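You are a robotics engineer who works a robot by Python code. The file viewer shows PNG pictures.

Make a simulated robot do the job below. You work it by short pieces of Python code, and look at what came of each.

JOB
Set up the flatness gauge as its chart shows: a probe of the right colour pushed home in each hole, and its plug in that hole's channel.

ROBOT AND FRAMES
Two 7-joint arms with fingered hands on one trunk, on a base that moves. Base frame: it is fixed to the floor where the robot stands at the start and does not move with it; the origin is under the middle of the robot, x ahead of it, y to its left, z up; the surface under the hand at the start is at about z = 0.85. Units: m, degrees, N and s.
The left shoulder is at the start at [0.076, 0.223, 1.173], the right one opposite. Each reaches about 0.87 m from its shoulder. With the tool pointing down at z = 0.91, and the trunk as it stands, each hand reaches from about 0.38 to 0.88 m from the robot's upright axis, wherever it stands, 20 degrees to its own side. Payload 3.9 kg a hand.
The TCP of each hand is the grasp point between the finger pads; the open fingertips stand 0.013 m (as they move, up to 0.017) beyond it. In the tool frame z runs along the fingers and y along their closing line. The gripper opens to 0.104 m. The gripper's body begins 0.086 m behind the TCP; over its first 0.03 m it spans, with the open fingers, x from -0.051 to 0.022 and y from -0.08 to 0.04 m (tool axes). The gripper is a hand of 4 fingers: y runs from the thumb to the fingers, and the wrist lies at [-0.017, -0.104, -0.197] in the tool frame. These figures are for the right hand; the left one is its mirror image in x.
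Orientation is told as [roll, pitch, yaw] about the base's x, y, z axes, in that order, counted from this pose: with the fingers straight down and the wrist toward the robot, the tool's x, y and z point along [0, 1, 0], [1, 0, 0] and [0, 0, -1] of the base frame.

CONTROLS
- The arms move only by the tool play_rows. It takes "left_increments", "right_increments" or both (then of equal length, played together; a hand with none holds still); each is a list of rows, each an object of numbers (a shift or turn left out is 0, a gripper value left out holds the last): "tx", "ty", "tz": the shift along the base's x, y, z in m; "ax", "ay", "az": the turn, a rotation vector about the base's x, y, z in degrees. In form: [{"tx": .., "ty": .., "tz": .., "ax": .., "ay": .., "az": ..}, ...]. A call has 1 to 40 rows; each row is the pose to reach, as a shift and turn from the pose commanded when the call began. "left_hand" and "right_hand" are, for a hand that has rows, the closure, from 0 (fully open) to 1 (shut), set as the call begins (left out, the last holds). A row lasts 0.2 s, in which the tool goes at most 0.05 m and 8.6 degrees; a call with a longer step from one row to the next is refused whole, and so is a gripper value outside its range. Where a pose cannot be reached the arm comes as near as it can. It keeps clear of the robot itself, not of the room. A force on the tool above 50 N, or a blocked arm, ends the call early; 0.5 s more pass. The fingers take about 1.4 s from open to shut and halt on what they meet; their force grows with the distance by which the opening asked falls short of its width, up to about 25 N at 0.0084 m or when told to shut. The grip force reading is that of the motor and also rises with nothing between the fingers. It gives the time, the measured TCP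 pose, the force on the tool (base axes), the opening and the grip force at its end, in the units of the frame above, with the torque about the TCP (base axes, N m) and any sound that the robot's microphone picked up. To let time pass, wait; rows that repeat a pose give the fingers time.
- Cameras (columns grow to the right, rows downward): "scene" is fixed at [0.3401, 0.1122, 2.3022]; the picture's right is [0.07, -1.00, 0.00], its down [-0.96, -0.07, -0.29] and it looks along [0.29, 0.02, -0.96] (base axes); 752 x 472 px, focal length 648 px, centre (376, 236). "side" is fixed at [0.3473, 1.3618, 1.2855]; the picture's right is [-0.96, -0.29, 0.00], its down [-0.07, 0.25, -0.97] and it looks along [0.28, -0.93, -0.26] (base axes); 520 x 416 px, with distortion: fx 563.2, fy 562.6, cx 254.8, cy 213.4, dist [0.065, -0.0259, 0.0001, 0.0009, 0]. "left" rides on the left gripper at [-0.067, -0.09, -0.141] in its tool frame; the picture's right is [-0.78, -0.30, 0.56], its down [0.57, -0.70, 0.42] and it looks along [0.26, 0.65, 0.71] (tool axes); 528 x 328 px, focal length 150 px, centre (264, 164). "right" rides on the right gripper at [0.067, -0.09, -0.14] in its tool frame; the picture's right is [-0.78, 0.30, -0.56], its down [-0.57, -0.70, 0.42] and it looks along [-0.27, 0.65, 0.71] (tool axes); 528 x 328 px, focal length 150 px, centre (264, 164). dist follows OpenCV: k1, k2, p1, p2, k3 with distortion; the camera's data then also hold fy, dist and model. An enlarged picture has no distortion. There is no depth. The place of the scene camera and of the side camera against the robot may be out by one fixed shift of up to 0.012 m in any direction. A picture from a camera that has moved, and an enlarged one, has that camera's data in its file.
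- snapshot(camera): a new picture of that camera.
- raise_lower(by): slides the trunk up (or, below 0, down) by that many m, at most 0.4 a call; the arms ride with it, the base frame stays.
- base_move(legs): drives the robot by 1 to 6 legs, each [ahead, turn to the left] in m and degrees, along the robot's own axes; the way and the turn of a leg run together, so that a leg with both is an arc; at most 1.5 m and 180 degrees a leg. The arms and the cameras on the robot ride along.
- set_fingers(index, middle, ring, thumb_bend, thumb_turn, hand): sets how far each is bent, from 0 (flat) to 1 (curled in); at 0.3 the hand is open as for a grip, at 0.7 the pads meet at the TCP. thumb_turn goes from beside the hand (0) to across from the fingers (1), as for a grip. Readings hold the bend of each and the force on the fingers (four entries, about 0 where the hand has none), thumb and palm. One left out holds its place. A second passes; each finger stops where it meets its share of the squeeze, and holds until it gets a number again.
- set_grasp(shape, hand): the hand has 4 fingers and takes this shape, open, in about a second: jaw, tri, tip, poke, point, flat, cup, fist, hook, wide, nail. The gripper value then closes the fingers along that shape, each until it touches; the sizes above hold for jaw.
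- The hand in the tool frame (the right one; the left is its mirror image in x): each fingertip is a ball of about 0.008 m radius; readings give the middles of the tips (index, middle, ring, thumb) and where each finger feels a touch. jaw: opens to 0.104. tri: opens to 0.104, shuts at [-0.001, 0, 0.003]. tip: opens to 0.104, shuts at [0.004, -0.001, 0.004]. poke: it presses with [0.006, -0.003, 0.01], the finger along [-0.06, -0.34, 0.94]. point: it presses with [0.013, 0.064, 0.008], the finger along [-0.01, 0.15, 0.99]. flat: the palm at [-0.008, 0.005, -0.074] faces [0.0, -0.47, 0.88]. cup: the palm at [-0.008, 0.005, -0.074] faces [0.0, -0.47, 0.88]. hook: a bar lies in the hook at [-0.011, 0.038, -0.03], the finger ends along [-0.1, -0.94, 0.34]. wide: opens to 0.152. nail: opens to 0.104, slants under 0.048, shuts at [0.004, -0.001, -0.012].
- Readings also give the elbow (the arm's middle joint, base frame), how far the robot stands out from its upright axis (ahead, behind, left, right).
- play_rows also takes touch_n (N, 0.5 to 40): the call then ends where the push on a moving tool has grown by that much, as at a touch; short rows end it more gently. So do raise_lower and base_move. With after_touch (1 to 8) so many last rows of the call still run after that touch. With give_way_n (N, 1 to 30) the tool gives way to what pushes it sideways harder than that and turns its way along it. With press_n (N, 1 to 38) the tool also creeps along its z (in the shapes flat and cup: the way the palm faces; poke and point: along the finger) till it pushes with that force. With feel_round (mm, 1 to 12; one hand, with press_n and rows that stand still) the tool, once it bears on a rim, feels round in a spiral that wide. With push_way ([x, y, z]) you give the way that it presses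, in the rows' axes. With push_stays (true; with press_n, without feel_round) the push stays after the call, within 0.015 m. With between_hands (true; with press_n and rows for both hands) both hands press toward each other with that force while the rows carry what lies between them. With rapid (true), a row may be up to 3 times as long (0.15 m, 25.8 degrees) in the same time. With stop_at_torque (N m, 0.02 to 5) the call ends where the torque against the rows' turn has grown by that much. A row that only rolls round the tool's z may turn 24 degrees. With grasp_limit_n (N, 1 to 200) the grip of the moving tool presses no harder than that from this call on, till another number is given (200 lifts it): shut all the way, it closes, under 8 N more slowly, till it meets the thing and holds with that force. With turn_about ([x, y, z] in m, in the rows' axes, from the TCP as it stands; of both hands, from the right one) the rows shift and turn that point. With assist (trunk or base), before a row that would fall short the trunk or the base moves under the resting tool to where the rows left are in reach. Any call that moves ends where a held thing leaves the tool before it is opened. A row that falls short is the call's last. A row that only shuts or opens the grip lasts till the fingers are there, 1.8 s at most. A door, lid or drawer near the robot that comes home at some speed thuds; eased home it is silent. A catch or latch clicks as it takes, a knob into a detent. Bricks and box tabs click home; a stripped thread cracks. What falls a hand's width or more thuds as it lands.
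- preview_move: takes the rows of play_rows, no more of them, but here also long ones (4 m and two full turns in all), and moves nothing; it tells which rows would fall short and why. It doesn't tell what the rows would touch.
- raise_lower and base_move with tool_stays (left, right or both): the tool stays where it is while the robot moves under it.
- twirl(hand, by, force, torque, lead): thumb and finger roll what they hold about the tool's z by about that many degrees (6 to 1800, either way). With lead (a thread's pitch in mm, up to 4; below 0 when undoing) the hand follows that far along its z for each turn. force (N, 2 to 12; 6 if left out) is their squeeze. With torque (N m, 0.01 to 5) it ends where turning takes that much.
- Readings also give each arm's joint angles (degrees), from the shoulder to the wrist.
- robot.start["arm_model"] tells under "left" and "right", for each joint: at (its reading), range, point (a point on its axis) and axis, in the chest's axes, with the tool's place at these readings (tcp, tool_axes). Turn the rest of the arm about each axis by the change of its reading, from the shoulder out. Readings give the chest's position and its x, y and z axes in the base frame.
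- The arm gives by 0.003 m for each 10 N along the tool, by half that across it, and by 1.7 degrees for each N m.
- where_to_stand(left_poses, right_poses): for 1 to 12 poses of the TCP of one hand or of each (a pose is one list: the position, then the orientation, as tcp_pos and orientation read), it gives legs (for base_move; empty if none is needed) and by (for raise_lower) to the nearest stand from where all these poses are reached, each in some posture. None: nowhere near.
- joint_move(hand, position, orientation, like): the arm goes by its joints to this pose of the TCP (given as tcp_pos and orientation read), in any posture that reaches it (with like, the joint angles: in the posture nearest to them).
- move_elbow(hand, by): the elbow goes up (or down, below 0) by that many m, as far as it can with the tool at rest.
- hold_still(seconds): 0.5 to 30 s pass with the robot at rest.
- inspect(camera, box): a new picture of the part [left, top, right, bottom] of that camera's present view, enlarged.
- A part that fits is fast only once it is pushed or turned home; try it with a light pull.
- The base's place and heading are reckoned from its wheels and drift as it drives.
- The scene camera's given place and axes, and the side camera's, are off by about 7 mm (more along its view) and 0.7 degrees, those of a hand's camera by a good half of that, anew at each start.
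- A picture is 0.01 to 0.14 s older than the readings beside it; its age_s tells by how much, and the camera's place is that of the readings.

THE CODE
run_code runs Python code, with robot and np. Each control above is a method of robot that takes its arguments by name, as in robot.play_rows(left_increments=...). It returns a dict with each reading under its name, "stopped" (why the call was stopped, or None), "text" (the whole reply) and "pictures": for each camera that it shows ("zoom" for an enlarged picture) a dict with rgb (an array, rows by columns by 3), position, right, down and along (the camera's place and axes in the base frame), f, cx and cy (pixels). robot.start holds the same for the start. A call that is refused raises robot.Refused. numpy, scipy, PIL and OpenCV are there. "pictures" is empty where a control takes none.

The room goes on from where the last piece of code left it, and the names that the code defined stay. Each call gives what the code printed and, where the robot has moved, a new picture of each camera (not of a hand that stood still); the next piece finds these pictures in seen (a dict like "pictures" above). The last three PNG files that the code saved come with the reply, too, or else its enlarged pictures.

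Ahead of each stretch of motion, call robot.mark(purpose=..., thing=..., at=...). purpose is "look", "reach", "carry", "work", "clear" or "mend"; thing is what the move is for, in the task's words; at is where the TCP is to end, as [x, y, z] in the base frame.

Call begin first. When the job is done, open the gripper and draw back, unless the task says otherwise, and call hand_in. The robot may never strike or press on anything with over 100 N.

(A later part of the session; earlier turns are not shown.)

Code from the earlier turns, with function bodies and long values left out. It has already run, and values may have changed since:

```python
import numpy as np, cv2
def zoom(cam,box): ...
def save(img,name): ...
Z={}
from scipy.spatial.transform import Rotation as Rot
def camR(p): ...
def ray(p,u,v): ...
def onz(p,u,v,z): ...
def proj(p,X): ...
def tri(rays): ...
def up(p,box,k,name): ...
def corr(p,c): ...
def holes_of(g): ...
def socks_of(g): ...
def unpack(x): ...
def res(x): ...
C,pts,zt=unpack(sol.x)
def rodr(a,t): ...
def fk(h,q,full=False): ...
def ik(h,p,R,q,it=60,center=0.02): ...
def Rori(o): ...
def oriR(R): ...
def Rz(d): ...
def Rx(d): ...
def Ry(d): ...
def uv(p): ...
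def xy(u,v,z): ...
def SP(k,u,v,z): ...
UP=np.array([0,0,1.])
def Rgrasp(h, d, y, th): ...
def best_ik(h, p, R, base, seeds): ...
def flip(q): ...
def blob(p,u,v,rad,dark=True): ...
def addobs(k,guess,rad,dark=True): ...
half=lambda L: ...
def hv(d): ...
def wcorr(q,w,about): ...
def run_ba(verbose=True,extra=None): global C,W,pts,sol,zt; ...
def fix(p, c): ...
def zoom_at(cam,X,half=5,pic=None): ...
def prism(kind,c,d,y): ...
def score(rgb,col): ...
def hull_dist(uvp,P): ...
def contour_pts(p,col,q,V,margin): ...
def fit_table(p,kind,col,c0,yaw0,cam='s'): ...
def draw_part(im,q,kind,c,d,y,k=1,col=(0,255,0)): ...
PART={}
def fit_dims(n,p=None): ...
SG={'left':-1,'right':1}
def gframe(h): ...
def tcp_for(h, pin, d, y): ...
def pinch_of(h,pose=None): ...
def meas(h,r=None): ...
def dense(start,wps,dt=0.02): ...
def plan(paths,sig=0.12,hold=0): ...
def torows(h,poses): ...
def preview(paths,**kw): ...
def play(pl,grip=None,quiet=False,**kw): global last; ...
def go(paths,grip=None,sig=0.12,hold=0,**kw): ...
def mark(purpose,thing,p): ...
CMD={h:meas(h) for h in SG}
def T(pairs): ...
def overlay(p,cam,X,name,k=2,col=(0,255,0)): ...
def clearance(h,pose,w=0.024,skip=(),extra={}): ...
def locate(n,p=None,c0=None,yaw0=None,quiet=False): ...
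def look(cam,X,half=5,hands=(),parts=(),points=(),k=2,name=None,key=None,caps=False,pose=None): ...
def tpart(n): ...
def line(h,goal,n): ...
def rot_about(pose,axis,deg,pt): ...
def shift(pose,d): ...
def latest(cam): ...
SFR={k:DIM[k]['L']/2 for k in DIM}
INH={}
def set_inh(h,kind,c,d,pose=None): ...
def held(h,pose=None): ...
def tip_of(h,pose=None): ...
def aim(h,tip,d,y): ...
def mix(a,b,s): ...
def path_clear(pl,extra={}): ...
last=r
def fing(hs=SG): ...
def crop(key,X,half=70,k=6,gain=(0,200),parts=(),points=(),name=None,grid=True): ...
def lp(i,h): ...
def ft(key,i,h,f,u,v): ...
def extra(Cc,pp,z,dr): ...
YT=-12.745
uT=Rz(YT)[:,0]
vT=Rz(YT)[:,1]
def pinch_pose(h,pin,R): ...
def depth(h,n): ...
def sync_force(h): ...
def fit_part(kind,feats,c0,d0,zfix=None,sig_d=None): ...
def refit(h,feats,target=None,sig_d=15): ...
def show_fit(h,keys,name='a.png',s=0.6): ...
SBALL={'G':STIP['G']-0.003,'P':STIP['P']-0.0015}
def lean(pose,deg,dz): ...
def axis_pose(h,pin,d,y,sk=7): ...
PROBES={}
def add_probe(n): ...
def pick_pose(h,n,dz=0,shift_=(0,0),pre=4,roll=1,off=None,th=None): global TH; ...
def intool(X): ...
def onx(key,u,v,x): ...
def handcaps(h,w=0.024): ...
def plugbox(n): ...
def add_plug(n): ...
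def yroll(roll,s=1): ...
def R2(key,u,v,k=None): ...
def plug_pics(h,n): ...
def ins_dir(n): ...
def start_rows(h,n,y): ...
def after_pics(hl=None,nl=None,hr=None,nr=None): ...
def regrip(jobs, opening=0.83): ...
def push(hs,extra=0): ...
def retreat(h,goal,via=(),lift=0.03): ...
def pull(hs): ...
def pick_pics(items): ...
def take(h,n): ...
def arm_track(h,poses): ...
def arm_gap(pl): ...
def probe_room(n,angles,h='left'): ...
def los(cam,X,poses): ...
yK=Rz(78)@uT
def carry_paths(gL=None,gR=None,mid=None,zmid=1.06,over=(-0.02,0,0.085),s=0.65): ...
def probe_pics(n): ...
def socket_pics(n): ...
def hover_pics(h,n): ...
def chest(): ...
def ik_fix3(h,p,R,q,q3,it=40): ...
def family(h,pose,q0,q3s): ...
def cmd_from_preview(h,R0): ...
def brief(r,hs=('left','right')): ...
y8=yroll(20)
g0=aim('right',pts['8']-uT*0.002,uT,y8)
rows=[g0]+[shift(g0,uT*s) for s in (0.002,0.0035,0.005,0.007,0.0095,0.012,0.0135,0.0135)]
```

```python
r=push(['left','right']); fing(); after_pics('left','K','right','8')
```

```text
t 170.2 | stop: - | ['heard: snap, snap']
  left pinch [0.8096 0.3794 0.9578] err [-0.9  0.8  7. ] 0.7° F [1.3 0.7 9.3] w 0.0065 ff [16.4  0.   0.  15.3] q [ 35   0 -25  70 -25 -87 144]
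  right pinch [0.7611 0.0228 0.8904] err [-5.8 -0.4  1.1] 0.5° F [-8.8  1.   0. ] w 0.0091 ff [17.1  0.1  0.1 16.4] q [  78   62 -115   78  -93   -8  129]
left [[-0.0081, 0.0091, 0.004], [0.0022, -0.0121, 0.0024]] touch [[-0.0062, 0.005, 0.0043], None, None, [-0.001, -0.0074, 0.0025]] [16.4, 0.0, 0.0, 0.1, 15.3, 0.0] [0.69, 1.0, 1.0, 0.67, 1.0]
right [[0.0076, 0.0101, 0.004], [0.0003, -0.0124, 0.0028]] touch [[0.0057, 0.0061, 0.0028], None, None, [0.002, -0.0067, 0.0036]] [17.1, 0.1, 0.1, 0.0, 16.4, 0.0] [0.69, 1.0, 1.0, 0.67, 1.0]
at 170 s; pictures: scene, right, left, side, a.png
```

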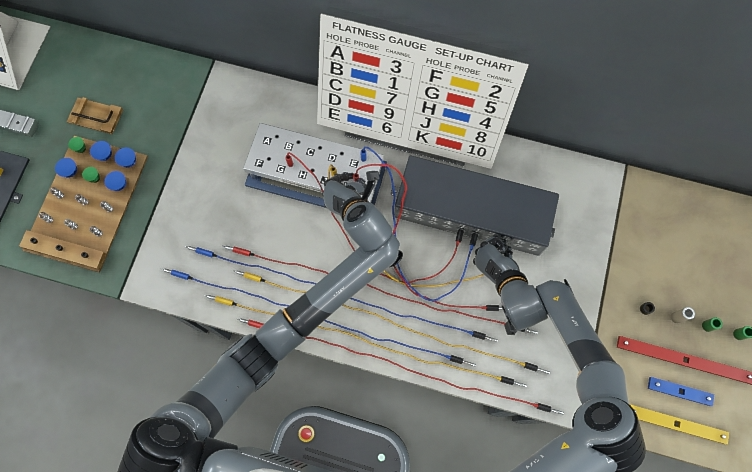

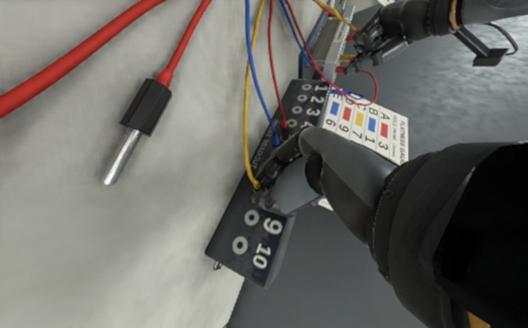

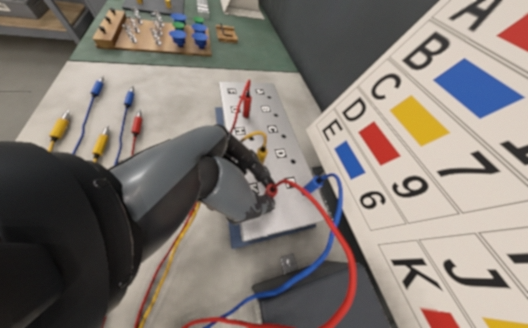

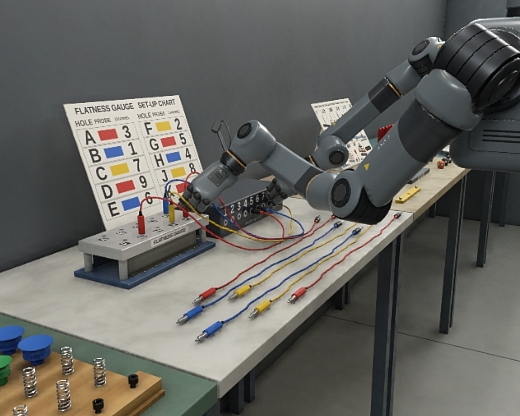

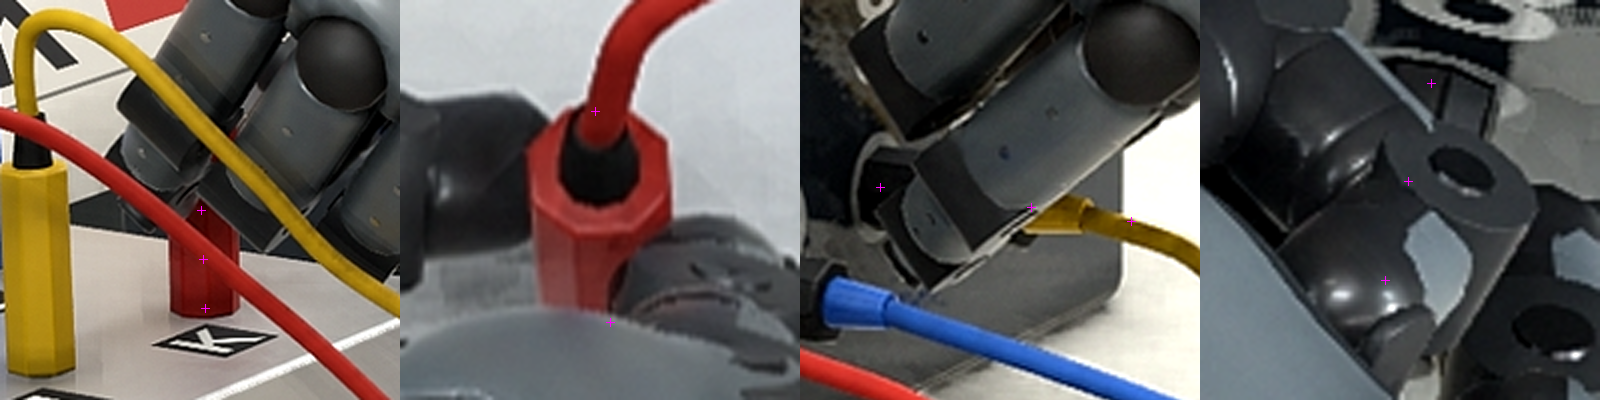

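```python
r=pull(['left','right']); add_probe('K'); add_plug('8'); after_pics('left','K','right','8')
ims=[locate(n) for n in ('P4',)]
k,c,d,y=tpart('G3')
a=look('right',[c],15,[],[tpart('G3')],key='r_g',k=1,name='b.png'); Z['r_g']['k']=1
b=look('scene',[c],6,[],[tpart('G3')],key='s_g',k=1,name='c.png')
gL=pick_pose('left','P4',pre=2)
for dz in (0,0.03,0.1,0.13,0.16): print(dz,[los('side',pts[n]-uT*s,{'left':shift(gL,UP*dz)}) for n,s in (('10',0.005),('10',0.06))])
```

```text
t 171.4 | stop: - | []
  left pinch [0.8125 0.38   0.9606] err [ 1.9  1.3 -3.6] 0.4° F [-2.  -0.8 -1.7] w 0.0061 ff [12.6  0.1  0.1 13.4] q [ 36   0 -24  70 -25 -88 142]
  right pinch [0.7602 0.0227 0.8884] err [ 4.5 -0.5 -0.9] 0.4° F [ 4.4 -0.9  0. ] w 0.009 ff [13.4  0.1  0.  14.4] q [  76   64 -113   80  -88   -8  121]
P4 uv [0.6028 0.5942 0.8561] rel yaw 270.0 res 0.30
0 [{'left': (93, 'upper')}, {'left': (67, 'upper')}]
0.03 [{'left': (65, 'upper')}, {'left': (40, 'upper')}]
0.1 [{'left': (43, 'fore')}, {'left': (24, 'fore')}]
0.13 [{'left': (30, 'fore')}, {'left': (12, 'fore')}]
0.16 [{'left': (19, 'fore')}, {'left': (0, 'fore')}]
at 171 s; pictures: scene, left, side, a.png, b.png, c.png
```

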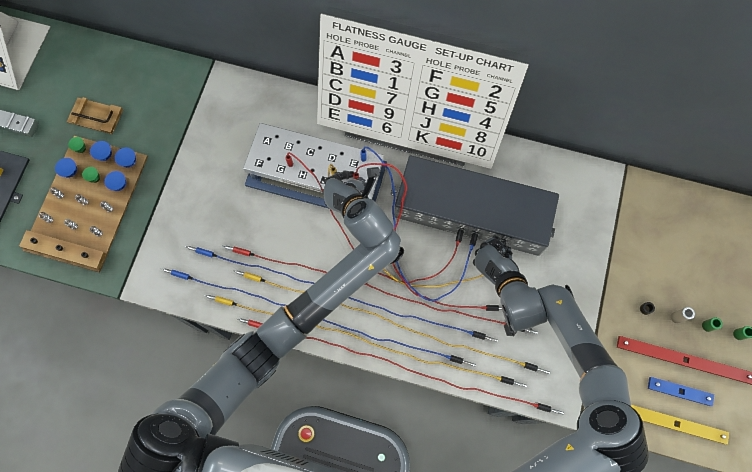

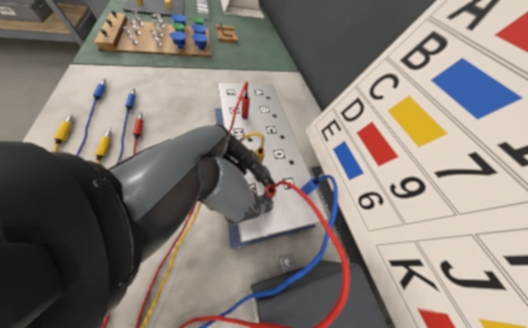

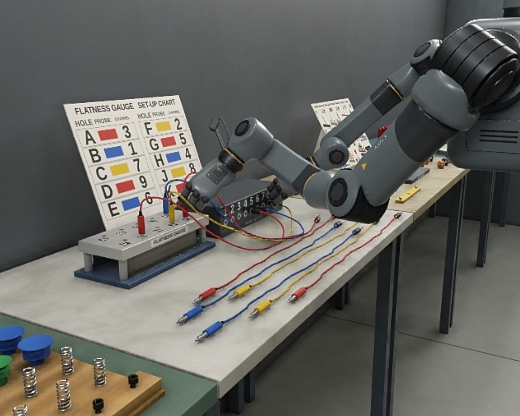

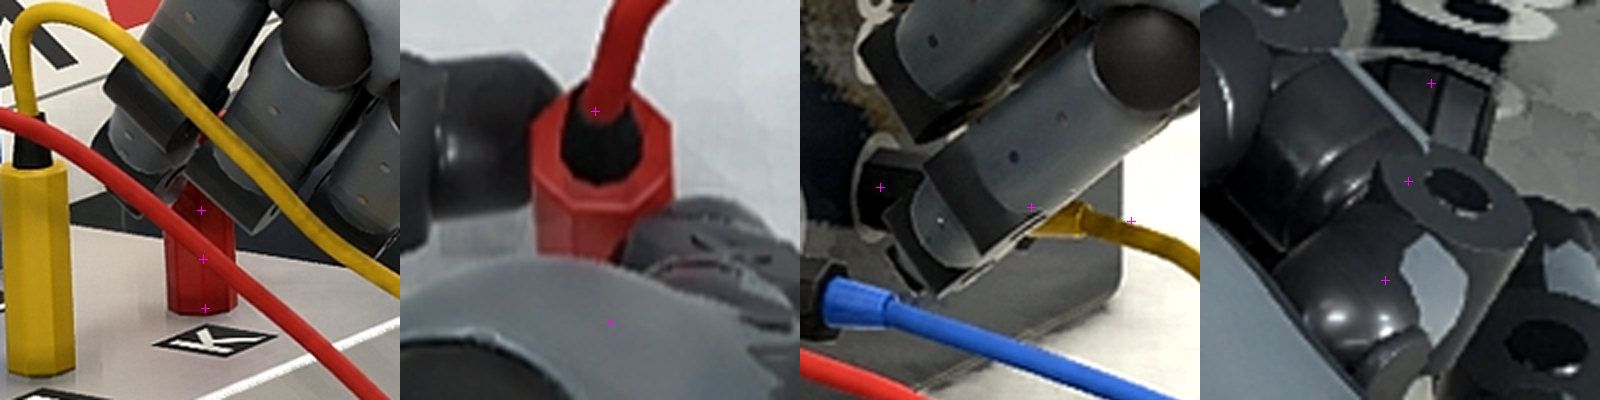

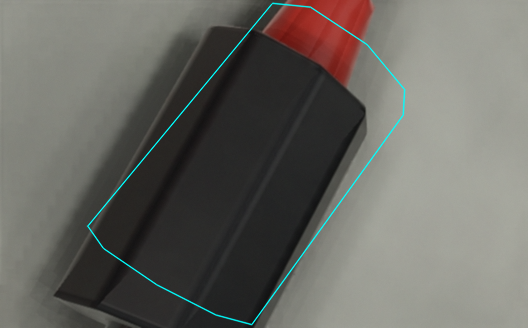

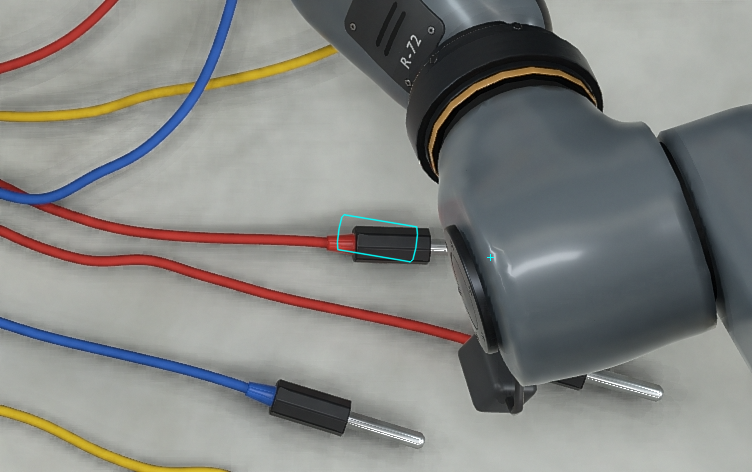

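```python
for i in range(4,10):
    for k,ref in (('P',90),('G',-90)):
        c,yaw=PART[k+str(i)]; rel=(yaw-YT-ref+90)%180-90; PART[k+str(i)]=(c,YT+ref+rel)
print({n:round(PART[n][1]-YT,1) for n in PART})
q=fix(Z['s_g'],'s'); c0=onz(q,393,245,0.8563)
ims=[locate('G3',c0=c0,yaw0=YT-77)]+[locate(n) for n in ('P4','P5','G5','G6','P7','G7','G8')]
save(np.vstack([np.hstack(ims[:4]),np.hstack(ims[4:])]),'a.png')
gL=pick_pose('left','P4',pre=2)
for dz in (0,0.03,0.1,0.13,0.16,0.2): print(dz,[los('side',pts[n]-uT*s,{'left':shift(gL,UP*dz)}) for n,s in (('10',0.005),('10',0.06))])
```

```text
{'P0': 83.0, 'P1': np.float64(89.5), 'P2': np.float64(-89.4), 'P3': np.float64(90.1), 'P4': np.float64(90.0), 'P5': np.float64(88.5), 'P6': np.float64(87.5), 'P7': np.float64(88.5), 'P8': np.float64(89.9), 'P9': np.float64(89.5), 'G0': np.float64(-75.5), 'G1': np.float64(-95.2), 'G2': np.float64(-54.4), 'G5': np.float64(-91.6), 'G7': np.float64(-91.6), 'G8': np.float64(-90.2), 'G9': np.float64(-90.4), 'G6': np.float64(-92.5), 'G3': np.float64(-83.9), 'G4': np.float64(-90.0)}
G3 uv [0.6308 0.0092 0.8563] rel yaw -76.3 res 0.44
P4 uv [0.6028 0.5942 0.8561] rel yaw 90.0 res 0.30
P5 uv [0.5775 0.6756 0.8561] rel yaw 88.6 res 0.41
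G5 uv [0.563  0.0246 0.8563] rel yaw -91.3 res 0.51
G6 uv [ 0.5267 -0.1     0.8563] rel yaw -92.3 res 0.43
P7 uv [0.5126 0.7109 0.8561] rel yaw 88.6 res 0.22
G7 uv [0.4979 0.0599 0.8563] rel yaw -91.5 res 0.55
G8 uv [ 0.4838 -0.0568  0.8563] rel yaw -90.0 res 0.45
0 [{'left': (-4, 'fore')}, {'left': (-20, 'fore')}]
0.03 [{'left': (-22, 'wrist')}, {'left': (-49, 'fore')}]
0.1 [{'left': (-3, 'wrist')}, {'left': (-2, 'cam')}]
0.13 [{'left': (-13, 'cam')}, {'left': (2, 'cam')}]
0.16 [{'left': (15, 'cam')}, {'left': (27, 'cam')}]
0.2 [{'left': (54, 'cam')}, {'left': (54, 'fore')}]
at 171 s; pictures: a.png
```

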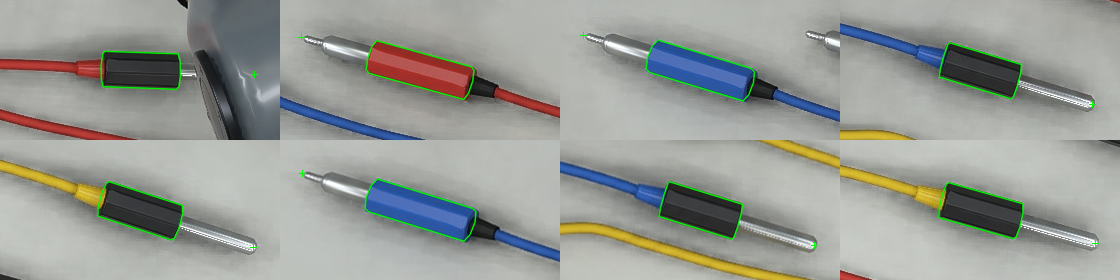

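```python
gR=pick_pose('right','G3',pre=2); gL4=pick_pose('left','P4',pre=2)
pR=retreat('right',gR,via=[shift(mix(CMD['right'],gR,0.45),UP*0.045)+(0.15,36)])
pL=retreat('left',gL4)[:2]; wl=mix(CMD['left'],gL4,0.7); wl=(xy(0.64,0.52,1.07),wl[1])
pL+=[shift(CMD['left'],xy(-0.045,-0.005,0.09))+(0.12,),wl+(0.15,36)]
paths={'left':pL,'right':pR}; pl=plan(paths); path_clear(pl,PROBES); tr=arm_gap(pl)
print([los('side',pts['10']-uT*s,{'left':wl}) for s in (0.005,0.06)])
print([np.round(uv(p),3) for p,R in pl['left'][::2]]); print([np.round(uv(p),3) for p,R in pl['right'][::2]])
print(preview(paths).split('\n')[0])
```

```text
left 22 rows; least clearance {'prJ': (6, 'idx', 0), 'prK': (0, 'ttip', 0)}
right 22 rows; least clearance {'box': (9, 'mr', 2), 'pl6': (15, 'idx', 1), 'rl6': (12, 'idx', 0), 'pl8': (0, 'ttip', 0), 'rl8': (3, 'ttip', 0), 'table': (10, 'idip', 21)}
axis gap between arms min 0.300 at row 16 {'left': 'err 0.0000 margin 8', 'right': 'err 0.0000 margin 26'}
[{'left': (81, 'fore')}, {'left': (59, 'fore')}]
[array([0.805, 0.379, 0.964]), array([0.805, 0.379, 0.964]), array([0.796, 0.381, 0.984]), array([0.78 , 0.379, 1.018]), array([0.759, 0.378, 1.052]), array([0.738, 0.4  , 1.057]), array([0.718, 0.425, 1.06 ]), array([0.698, 0.449, 1.062]), array([0.678, 0.474, 1.065]), array([0.658, 0.499, 1.068]), array([0.641, 0.518, 1.07 ])]
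[array([0.756, 0.024, 0.895]), array([0.757, 0.025, 0.895]), array([0.745, 0.03 , 0.91 ]), array([0.729, 0.029, 0.92 ]), array([0.713, 0.024, 0.923]), array([0.696, 0.019, 0.924]), array([0.674, 0.017, 0.915]), array([0.652, 0.014, 0.905]), array([0.632, 0.012, 0.893]), array([0.629, 0.012, 0.874]), array([0.629, 0.012, 0.865])]
every row is in reach
at 171 s; pictures: scene, side
```

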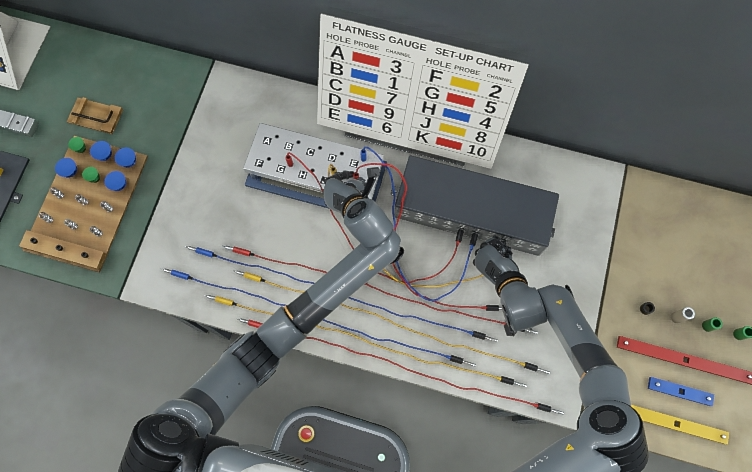

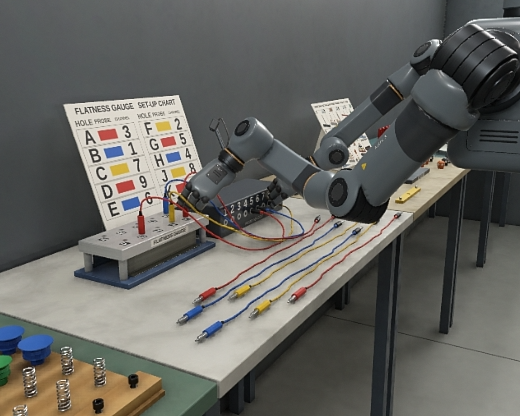

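```python
mark('reach','plug of the red probe K',gR[0])
r=play(pl,{'left':0.80,'right':0.81}); pick_pics([('right','G3')]); fing({'right':1})
```

```text
t 177.8 | stop: - | []
  left pinch [0.6426 0.5197 1.065 ] err [ 0.1  1.1 -0.2] 0.0° F [ 0.1 -0.2  0.2] w 0.0208 ff [0.1 0.  0.  0.1] q [  22   18  -26  112  -34 -112   49]
  right pinch [0.6288 0.0122 0.86  ] err [-1.2  0.2  1. ] 0.6° F [0.4 1.  1.7] w 0.0202 ff [0.  0.  0.  1.5] q [  66   51 -116  107    5  -91   92]
right [[0.0083, 0.016, 0.0037], [-0.0017, -0.0196, 0.0019]] touch [None, None, None, [0.0025, -0.022, 0.0134]] [0.0, 0.0, 0.0, 0.0, 1.5, 0.0] [0.63, 0.93, 0.95, 0.62, 1.0]
at 178 s; pictures: scene, right, left, side, a.png
```

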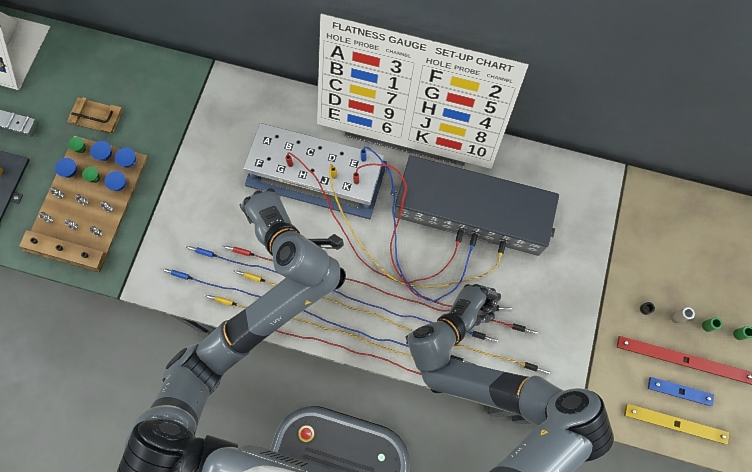

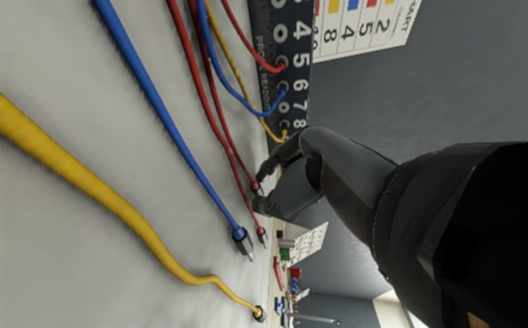

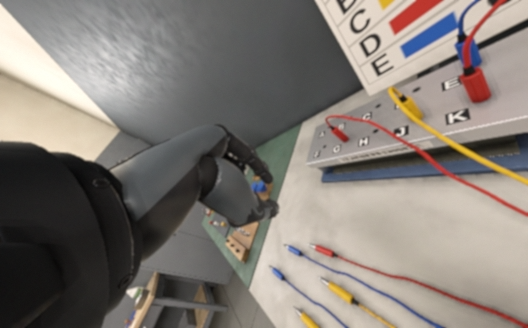

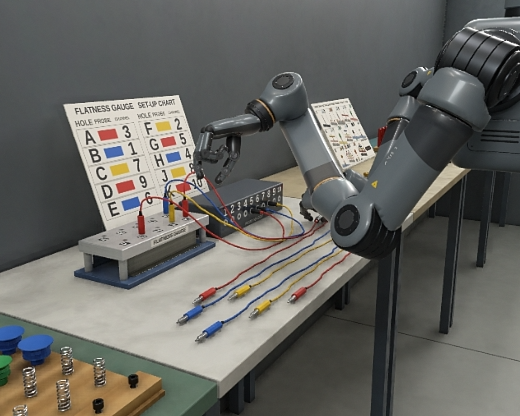

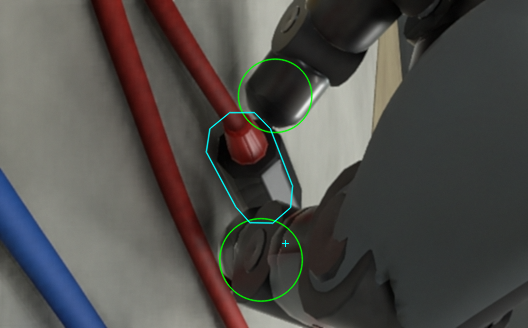

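```python
r=play({'right':[CMD['right']]*3},{'right':1.0},grasp_limit_n=9); take('right','G3'); pick_pics([('right','G3')]); fing({'right':1})
qn=np.array(last['right_joint angles'])
for ro in (0,15,25,32):
    ps=aim('right',pts['10']+uT*0.012,uT,yroll(ro)); p2=axis_pose('right',pts['10']-uT*0.021,uT,yroll(ro)); print('roll',ro,clearance('right',ps,0.017,extra=PROBES),clearance('right',p2,0.017,extra=PROBES))
    for a in (-135,-115,-95,-75,-55,-35):
        q,e,el=ik_fix3('right',*ps,np.radians([60,60,a,80,-20,25,20]),np.radians(a),80); q=np.degrees(q)
        print('   ',np.round(q).astype(int),'%.4f'%e,'elbow z %.2f'%el[2])
```

```text
t 179.6 | stop: - | []
  right pinch [0.6288 0.0117 0.8597] err [-1.2 -0.3  0.7] 0.6° F [0.3 0.2 1.5] w 0.0113 ff [4.3 0.  0.  3.7] q [  66   51 -116  107    5  -91   92]
right in hand: c [ 3.   0.2 -2.7] d(deg y,n) [3.5 0.1]
right [[0.0078, 0.0101, 0.004], [-0.0009, -0.0144, 0.0032]] touch [[0.0086, 0.0062, 0.0072], None, None, [0.0035, -0.0093, 0.0045]] [4.3, 0.0, 0.0, 0.0, 3.7, 0.1] [0.69, 0.99, 1.0, 0.65, 1.0]
roll 0 {} {'box': (11, 'itip')}
    [  83   66 -135   90   86   37  -38] 0.0000 elbow z 1.30
    [  69   72 -115   90   73   28  -35] 0.0000 elbow z 1.27
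    [ 54  74 -95  89  56  22 -26] 0.0000 elbow z 1.24
    [ 38  71 -75  85  29  19  -7] 0.0000 elbow z 1.20
    [ 26  64 -55  77  -7  23  19] 0.0000 elbow z 1.15
    [ 18  55 -35  71 -39  30  38] 0.0000 elbow z 1.11
roll 15 {'rl8': (19, 'idx')} {'box': (10, 'mr'), 'pl8': (17, 'idx'), 'rl8': (16, 'idx')}
    [  90   65 -135   97  108   23  -67] 0.0000 elbow z 1.33
    [  77   72 -115   97  109   13  -77] 0.0000 elbow z 1.30
    [  65   75  -95   96  126    2 -100] 0.0000 elbow z 1.27
    [ 40  72 -75  91  24   3 -12] 0.0000 elbow z 1.21
    [ 28  66 -55  79 -40  15  42] 0.0000 elbow z 1.16
    [ 20  57 -35  75 -67  26  57] 0.0000 elbow z 1.12
roll 25 {'rl8': (13, 'idx')} {'box': (9, 'mr'), 'pl8': (13, 'idx'), 'rl8': (9, 'idx')}
    [  84   80 -135  116   49    3  -30] 0.2316 elbow z 1.33
    [  67   76 -115   98   18   -3    0] 0.1306 elbow z 1.27
    [ 53  74 -95  92   7  -3   6] 0.0514 elbow z 1.24
    [ 43  71 -75  82 -48   7  54] 0.0000 elbow z 1.21
    [ 32  67 -55  79 -74  16  71] 0.0000 elbow z 1.17
    [ 22  58 -35  78 -91  26  74] 0.0000 elbow z 1.13
roll 32 {'rl8': (9, 'idx')} {'box': (8, 'mr'), 'pl8': (12, 'idx'), 'rl8': (6, 'idx')}
    [  91   62 -135   80  -92  -10  128] 0.0000 elbow z 1.33
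    [  83   67 -115   85 -140    3  167] 0.0085 elbow z 1.31
    [ 56  73 -95  91  -8  -8  17] 0.0000 elbow z 1.24
    [ 49  71 -75  81 -90  12  93] 0.0000 elbow z 1.22
    [ 35  67 -55  81 -98  20  91] 0.0000 elbow z 1.18
    [  24   58  -35   81 -107   29   85] 0.0000 elbow z 1.13
at 180 s; pictures: scene, right, side, a.png
```

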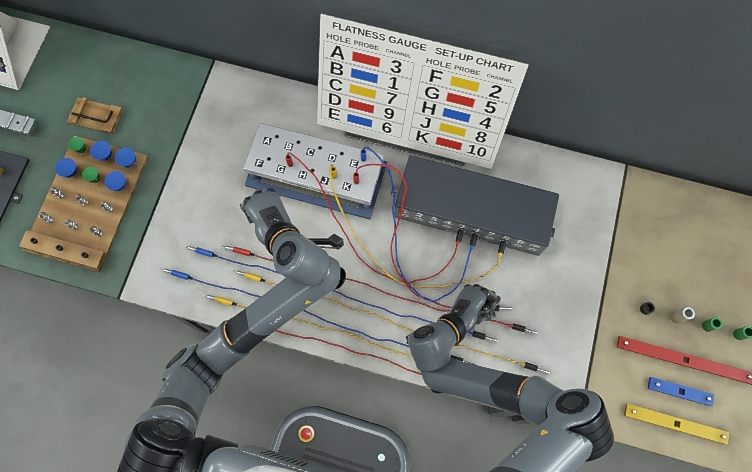

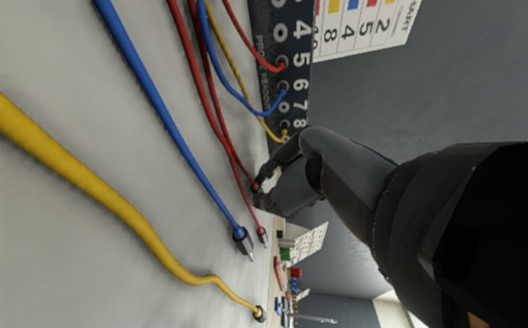

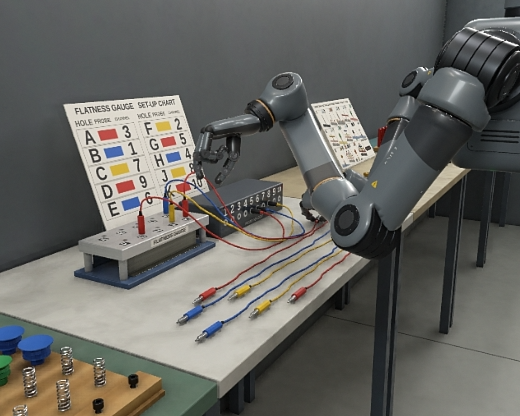

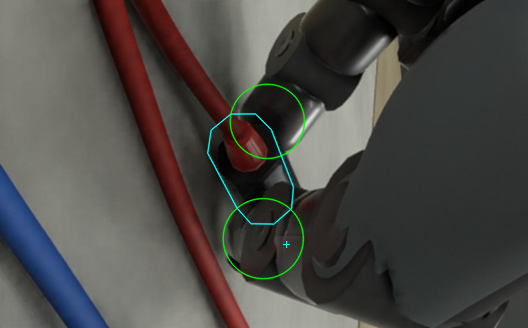

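```python
def plug_path(n,rf,r1,s1=0.6,pitch=0,r2=None):
    a=CMD['right']; g=aim('right',pts[n]-uT*0.008,uT,yroll(rf))
    l=shift(a,UP*0.03); pre=shift(g,xy(-0.03,-0.008,0.008))
    m=mix(l,pre,s1); m=shift(m,UP*0.01); k,c,d,y=held('right',m)
    m=rot_about(m,d,-r1,c); m=rot_about(m,np.cross(UP,d),pitch,c)
    if r2: k,c,d,y=held('right',pre); pre=rot_about(pre,d,-r2,c)
    return g,[shift(a,UP*0.005)+(0.03,),l+(0.1,),m+(0.13,32),pre+(0.13,32),shift(g,-uT*0.012)+(0.08,),g+(0.04,)]
def test_branch(path,g,n,extra=(-7,-14,-20)):
    pl=plan({'right':path}); e=shift(g,uT*0.03)
    rows=pl['right']+[e]+[rot_about(e,uT,-a,pts[n]) for a in extra]
    if len(rows)>40: rows=rows[::2]+[rows[-1]]
    t=robot.preview_move(right_increments=torows('right',rows))['text'].split('\n')[0]
    return len(pl['right']),t[:130]
print(np.round(uv(Rot.from_rotvec(uT*np.radians(-20)).as_matrix()@yroll(0)),2),np.round(uv(yroll(20)),2))
for r1 in (0,15,30):
    g,path=plug_path('10',0,r1); print(r1,test_branch(path,g,'10'))
```

```text
[ 0.    0.94 -0.34] [-0.    0.94 -0.34]
0 (20, 'every row is in reach')
15 (21, 'every row is in reach')
30 (23, 'every row is in reach')
at 180 s; pictures: scene, side
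```

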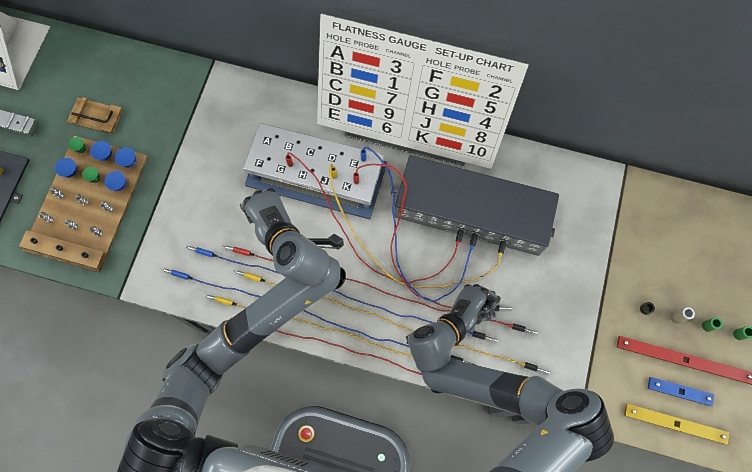

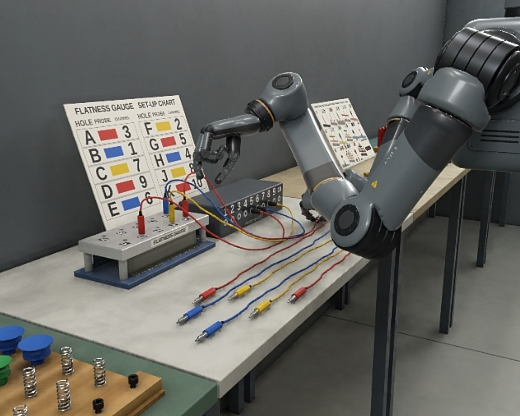

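```python
def test_branch(path,g,n,roll=-8,pitch=13):
    pl=plan({'right':path}); e=shift(g,uT*0.025)
    e1=rot_about(e,vT,pitch/2,pts[n]); e2=rot_about(e,vT,pitch,pts[n])
    rows=pl['right']+[e1,e2,rot_about(e2,uT,-roll/2,pts[n]),rot_about(e2,uT,-roll,pts[n])]
    t=robot.preview_move(right_increments=torows('right',rows))['text'].split('\n')[0]
    return len(pl['right']),t[:130]
for r1 in (0,15,30):
    g,path=plug_path('10',0,r1); print(r1,test_branch(path,g,'10'),test_branch(path,g,'10',-16,20))
```

```text
0 (20, 'every row is in reach') (20, 'every row is in reach')
15 (21, 'every row is in reach') (21, 'every row is in reach')
30 (23, 'every row is in reach') (23, 'every row is in reach')
at 180 s; pictures: scene, side
```

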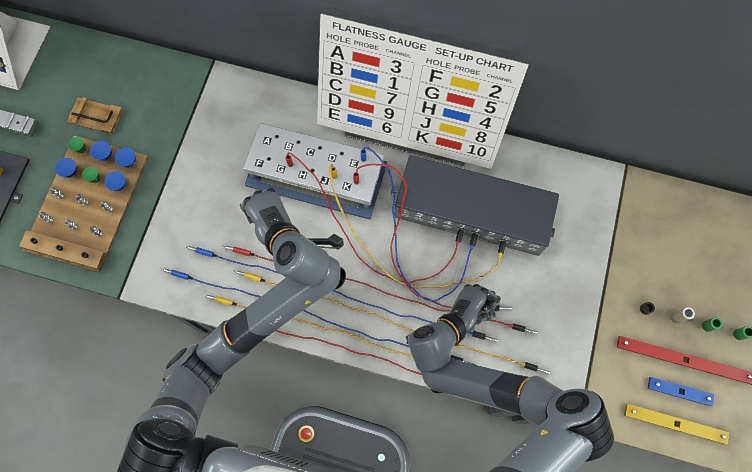

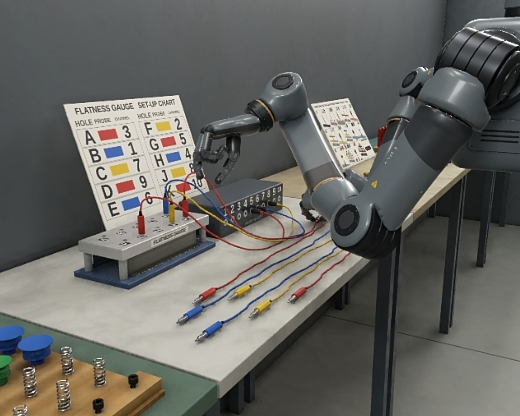

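```python
g,path=plug_path('10',0,0)
for ro,pi in ((-16,20),(16,20),(-16,-10)):
    print(test_branch(path,g,'10',ro,pi))
k,c,d,y=held('right'); y10=yroll(0)
pl=plan({'right':path}); path_clear(pl,PROBES); tr=arm_gap(pl)
mark('carry','plug of the red probe K to channel 10',g[0])
r=play(pl); fing({'right':1}); socket_pics('10')
```

```text
(20, 'every row is in reach')
(20, 'every row is in reach')
(20, 'every row is in reach')
right 20 rows; least clearance {'table': (11, 'idip', 0), 'tip-table': (7, '', 0), 'tip-box': (8, '', 19)}
axis gap between arms min 0.320 at row 2 {'left': 'err 0.0000 margin 9', 'right': 'err 0.0006 margin 0'}
t 183.9 | stop: - | []
  right pinch [ 0.7233 -0.0436  0.8925] err [-0.9 -0.5  0.2] 0.7° F [ 0.5  0.  -1. ] w 0.0083 ff [3. 0. 0. 3.] q [  79   69 -124   74 -124  -36  172]
right [[0.0078, 0.0101, 0.004], [-0.0003, -0.0137, 0.003]] touch [[0.0072, 0.0052, 0.0052], None, None, [0.0028, -0.0081, 0.0044]] [3.0, 0.0, 0.0, 0.0, 3.0, 0.1] [0.68, 0.99, 1.0, 0.66, 1.0]
at 184 s; pictures: scene, right, side, a.png, b.png, c.png
```

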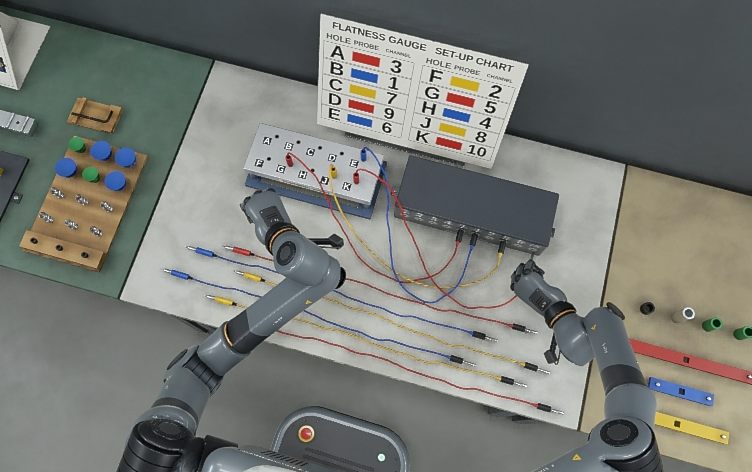

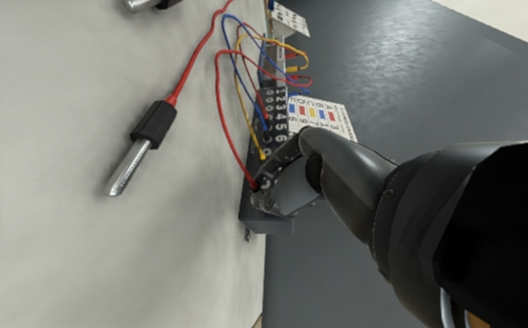

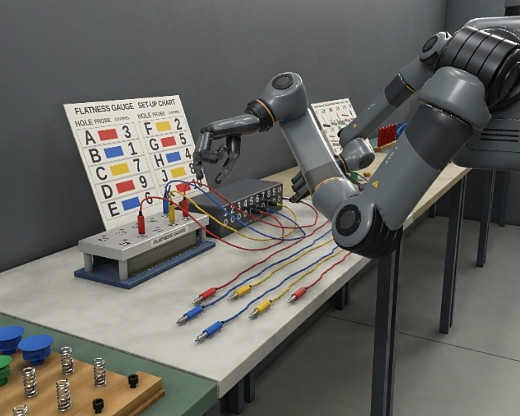

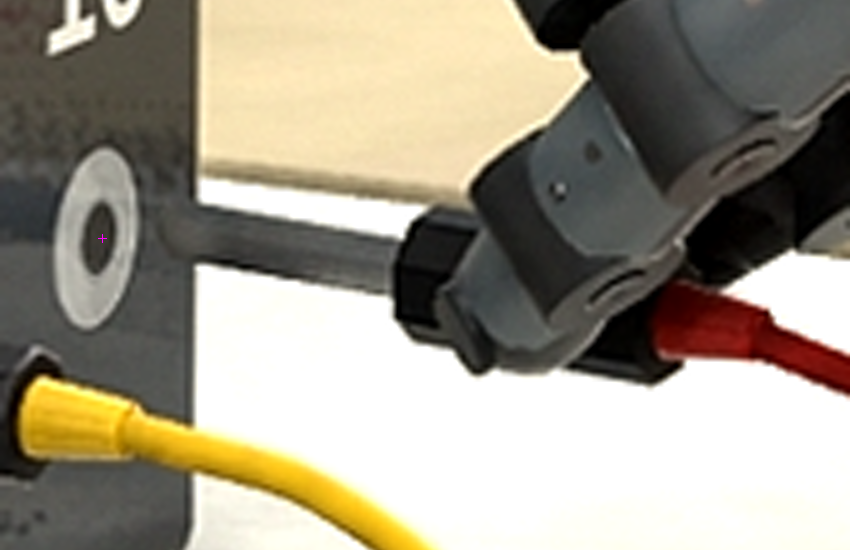

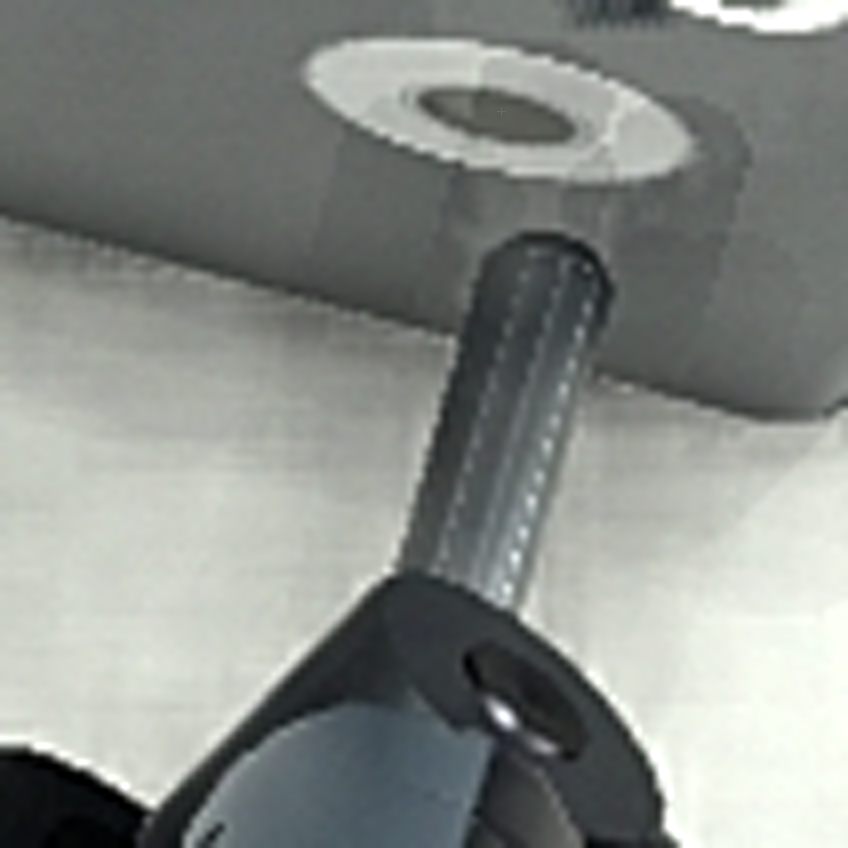

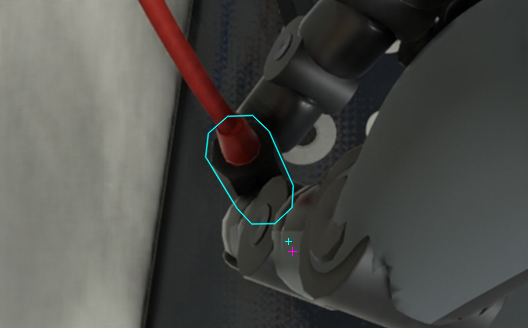

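```python
refit('right',[('s_kc',545,296,SBALL['G']),('s_kc',462,580,None),('d_kc',215,235,None),('d_kc',385,267,None),('d_kc',668,320,-SFR['G']),('r_k',239,149,-SFR['G'])],'10')
qn=np.array(last['right_joint angles'])
for ro in (0,10,18,25):
    ps=aim('right',pts['10']+uT*0.012,uT,yroll(ro)); p2=axis_pose('right',pts['10']-uT*0.021,uT,yroll(ro)); print('roll',ro,clearance('right',p2,0.017,extra=PROBES))
    for (q,e,el),(q2,e2,_) in list(zip(family('right',ps,qn,range(-145,-15,10)),family('right',p2,qn,range(-145,-15,10))))[:4]: print('   ',np.round(q).astype(int),'%.4f'%e,'elbow z %.2f'%el[2],np.round(q2).astype(int))
```

```text
res mm [0.1 0.  0.  0.  0.2 0.9]
right in hand: c [ 5.4 -1.1 -3.3] d(deg y,n) [0.3 2.2]
dir uv [57.2 -3.2  2.1] tip-target mm [-5.8 -3.8  1. ]
roll 0 {'box': (11, 'itip')}
    [  89   56 -145   65 -112  -47  177] 0.0000 elbow z 1.31 [  88   55 -145   66 -101  -43  170]
    [  85   61 -135   66 -122  -42  180] 0.0000 elbow z 1.30 [  84   60 -135   67 -110  -39  171]
    [  81   64 -125   68 -131  -38  183] 0.0000 elbow z 1.30 [  79   63 -125   68 -119  -34  174]
    [  76   67 -115   69 -141  -35  188] 0.0000 elbow z 1.29 [  74   66 -115   69 -129  -30  178]
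roll 10 {'box': (11, 'mr'), 'rl8': (19, 'idx')}
    [  93   57 -145   71 -114  -35  171] 0.0000 elbow z 1.33 [  91   56 -145   71  -99  -34  160]
    [  89   62 -135   72 -124  -31  175] 0.0000 elbow z 1.32 [  87   60 -135   71 -109  -29  162]
    [  84   65 -125   74 -136  -26  180] 0.0000 elbow z 1.31 [  82   64 -125   72 -118  -24  166]
    [  79   68 -115   76 -148  -22  188] 0.0000 elbow z 1.30 [  77   67 -115   74 -129  -20  171]
roll 18 {'box': (10, 'mr'), 'pl8': (16, 'idx'), 'rl8': (14, 'idx')}
    [  96   57 -145   75 -113  -27  166] 0.0000 elbow z 1.34 [  93   56 -145   74  -95  -27  150]
    [  92   61 -135   76 -125  -21  171] 0.0000 elbow z 1.33 [  89   61 -135   74 -104  -21  152]
    [  87   65 -125   78 -140  -17  180] 0.0000 elbow z 1.32 [  84   64 -125   75 -114  -16  156]
    [  82   69 -115   82 -158  -12  193] 0.0000 elbow z 1.31 [  79   67 -115   77 -127  -12  164]
roll 25 {'box': (9, 'mr'), 'pl8': (13, 'idx'), 'rl8': (9, 'idx')}
    [  98   56 -145   77 -111  -19  160] 0.0000 elbow z 1.35 [  94   56 -145   76  -87  -21  138]
    [  94   61 -135   79 -125  -14  167] 0.0000 elbow z 1.34 [  89   60 -135   76  -95  -16  138]
    [  89   64 -125   82 -146   -8  182] 0.0000 elbow z 1.33 [  84   64 -125   77 -104  -11  141]
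    [  85   68 -115   89 -180   -2  212] 0.0221 elbow z 1.32 [  79   67 -115   78 -118   -6  149]
at 184 s; pictures: none, as the robot has not moved
```

```python
y10=yroll(26); g=aim('right',pts['10']-uT*0.005,uT,y10)
rows=line('right',g,7)+[g]; p2=axis_pose('right',pts['10']-uT*0.021,uT,y10)
ext=[shift(g,uT*s) for s in (0.01,0.017)]+[shift(p2,-uT*0.017),p2,shift(p2,uT*0.01)]
print(robot.preview_move(right_increments=torows('right',rows+ext))['text'].split('\n')[0][:150])
path_clear({'right':rows},PROBES); print([np.round(t[3]).astype(int).tolist() for t in arm_track('right',rows+ext)][-7:])
mark('work','plug of the red probe K into channel 10',g[0])
r=play({'right':rows}); socket_pics('10')
```

```text
every row is in reach
right 8 rows; least clearance {'tip-box': (5, '', 0)}
[[95, 63, -137, 82, -117, -13, 158], [95, 63, -137, 82, -117, -13, 157], [95, 60, -139, 80, -117, -14, 160], [96, 59, -139, 78, -118, -15, 162], [76, 70, -113, 82, -104, -6, 131], [82, 65, -120, 78, -107, -8, 140], [84, 63, -123, 75, -109, -9, 145]]
t 185.8 | stop: - | []
  right pinch [ 0.7242 -0.0421  0.892 ] err [-0.8 -1.5 -0.3] 0.7° F [-0.1  0.2 -0.2] w 0.0082 ff [2.9 0.  0.  2.6] q [  92   66 -130   84 -128   -9  164]
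at 186 s; pictures: scene, right, side, a.png, b.png, c.png
```

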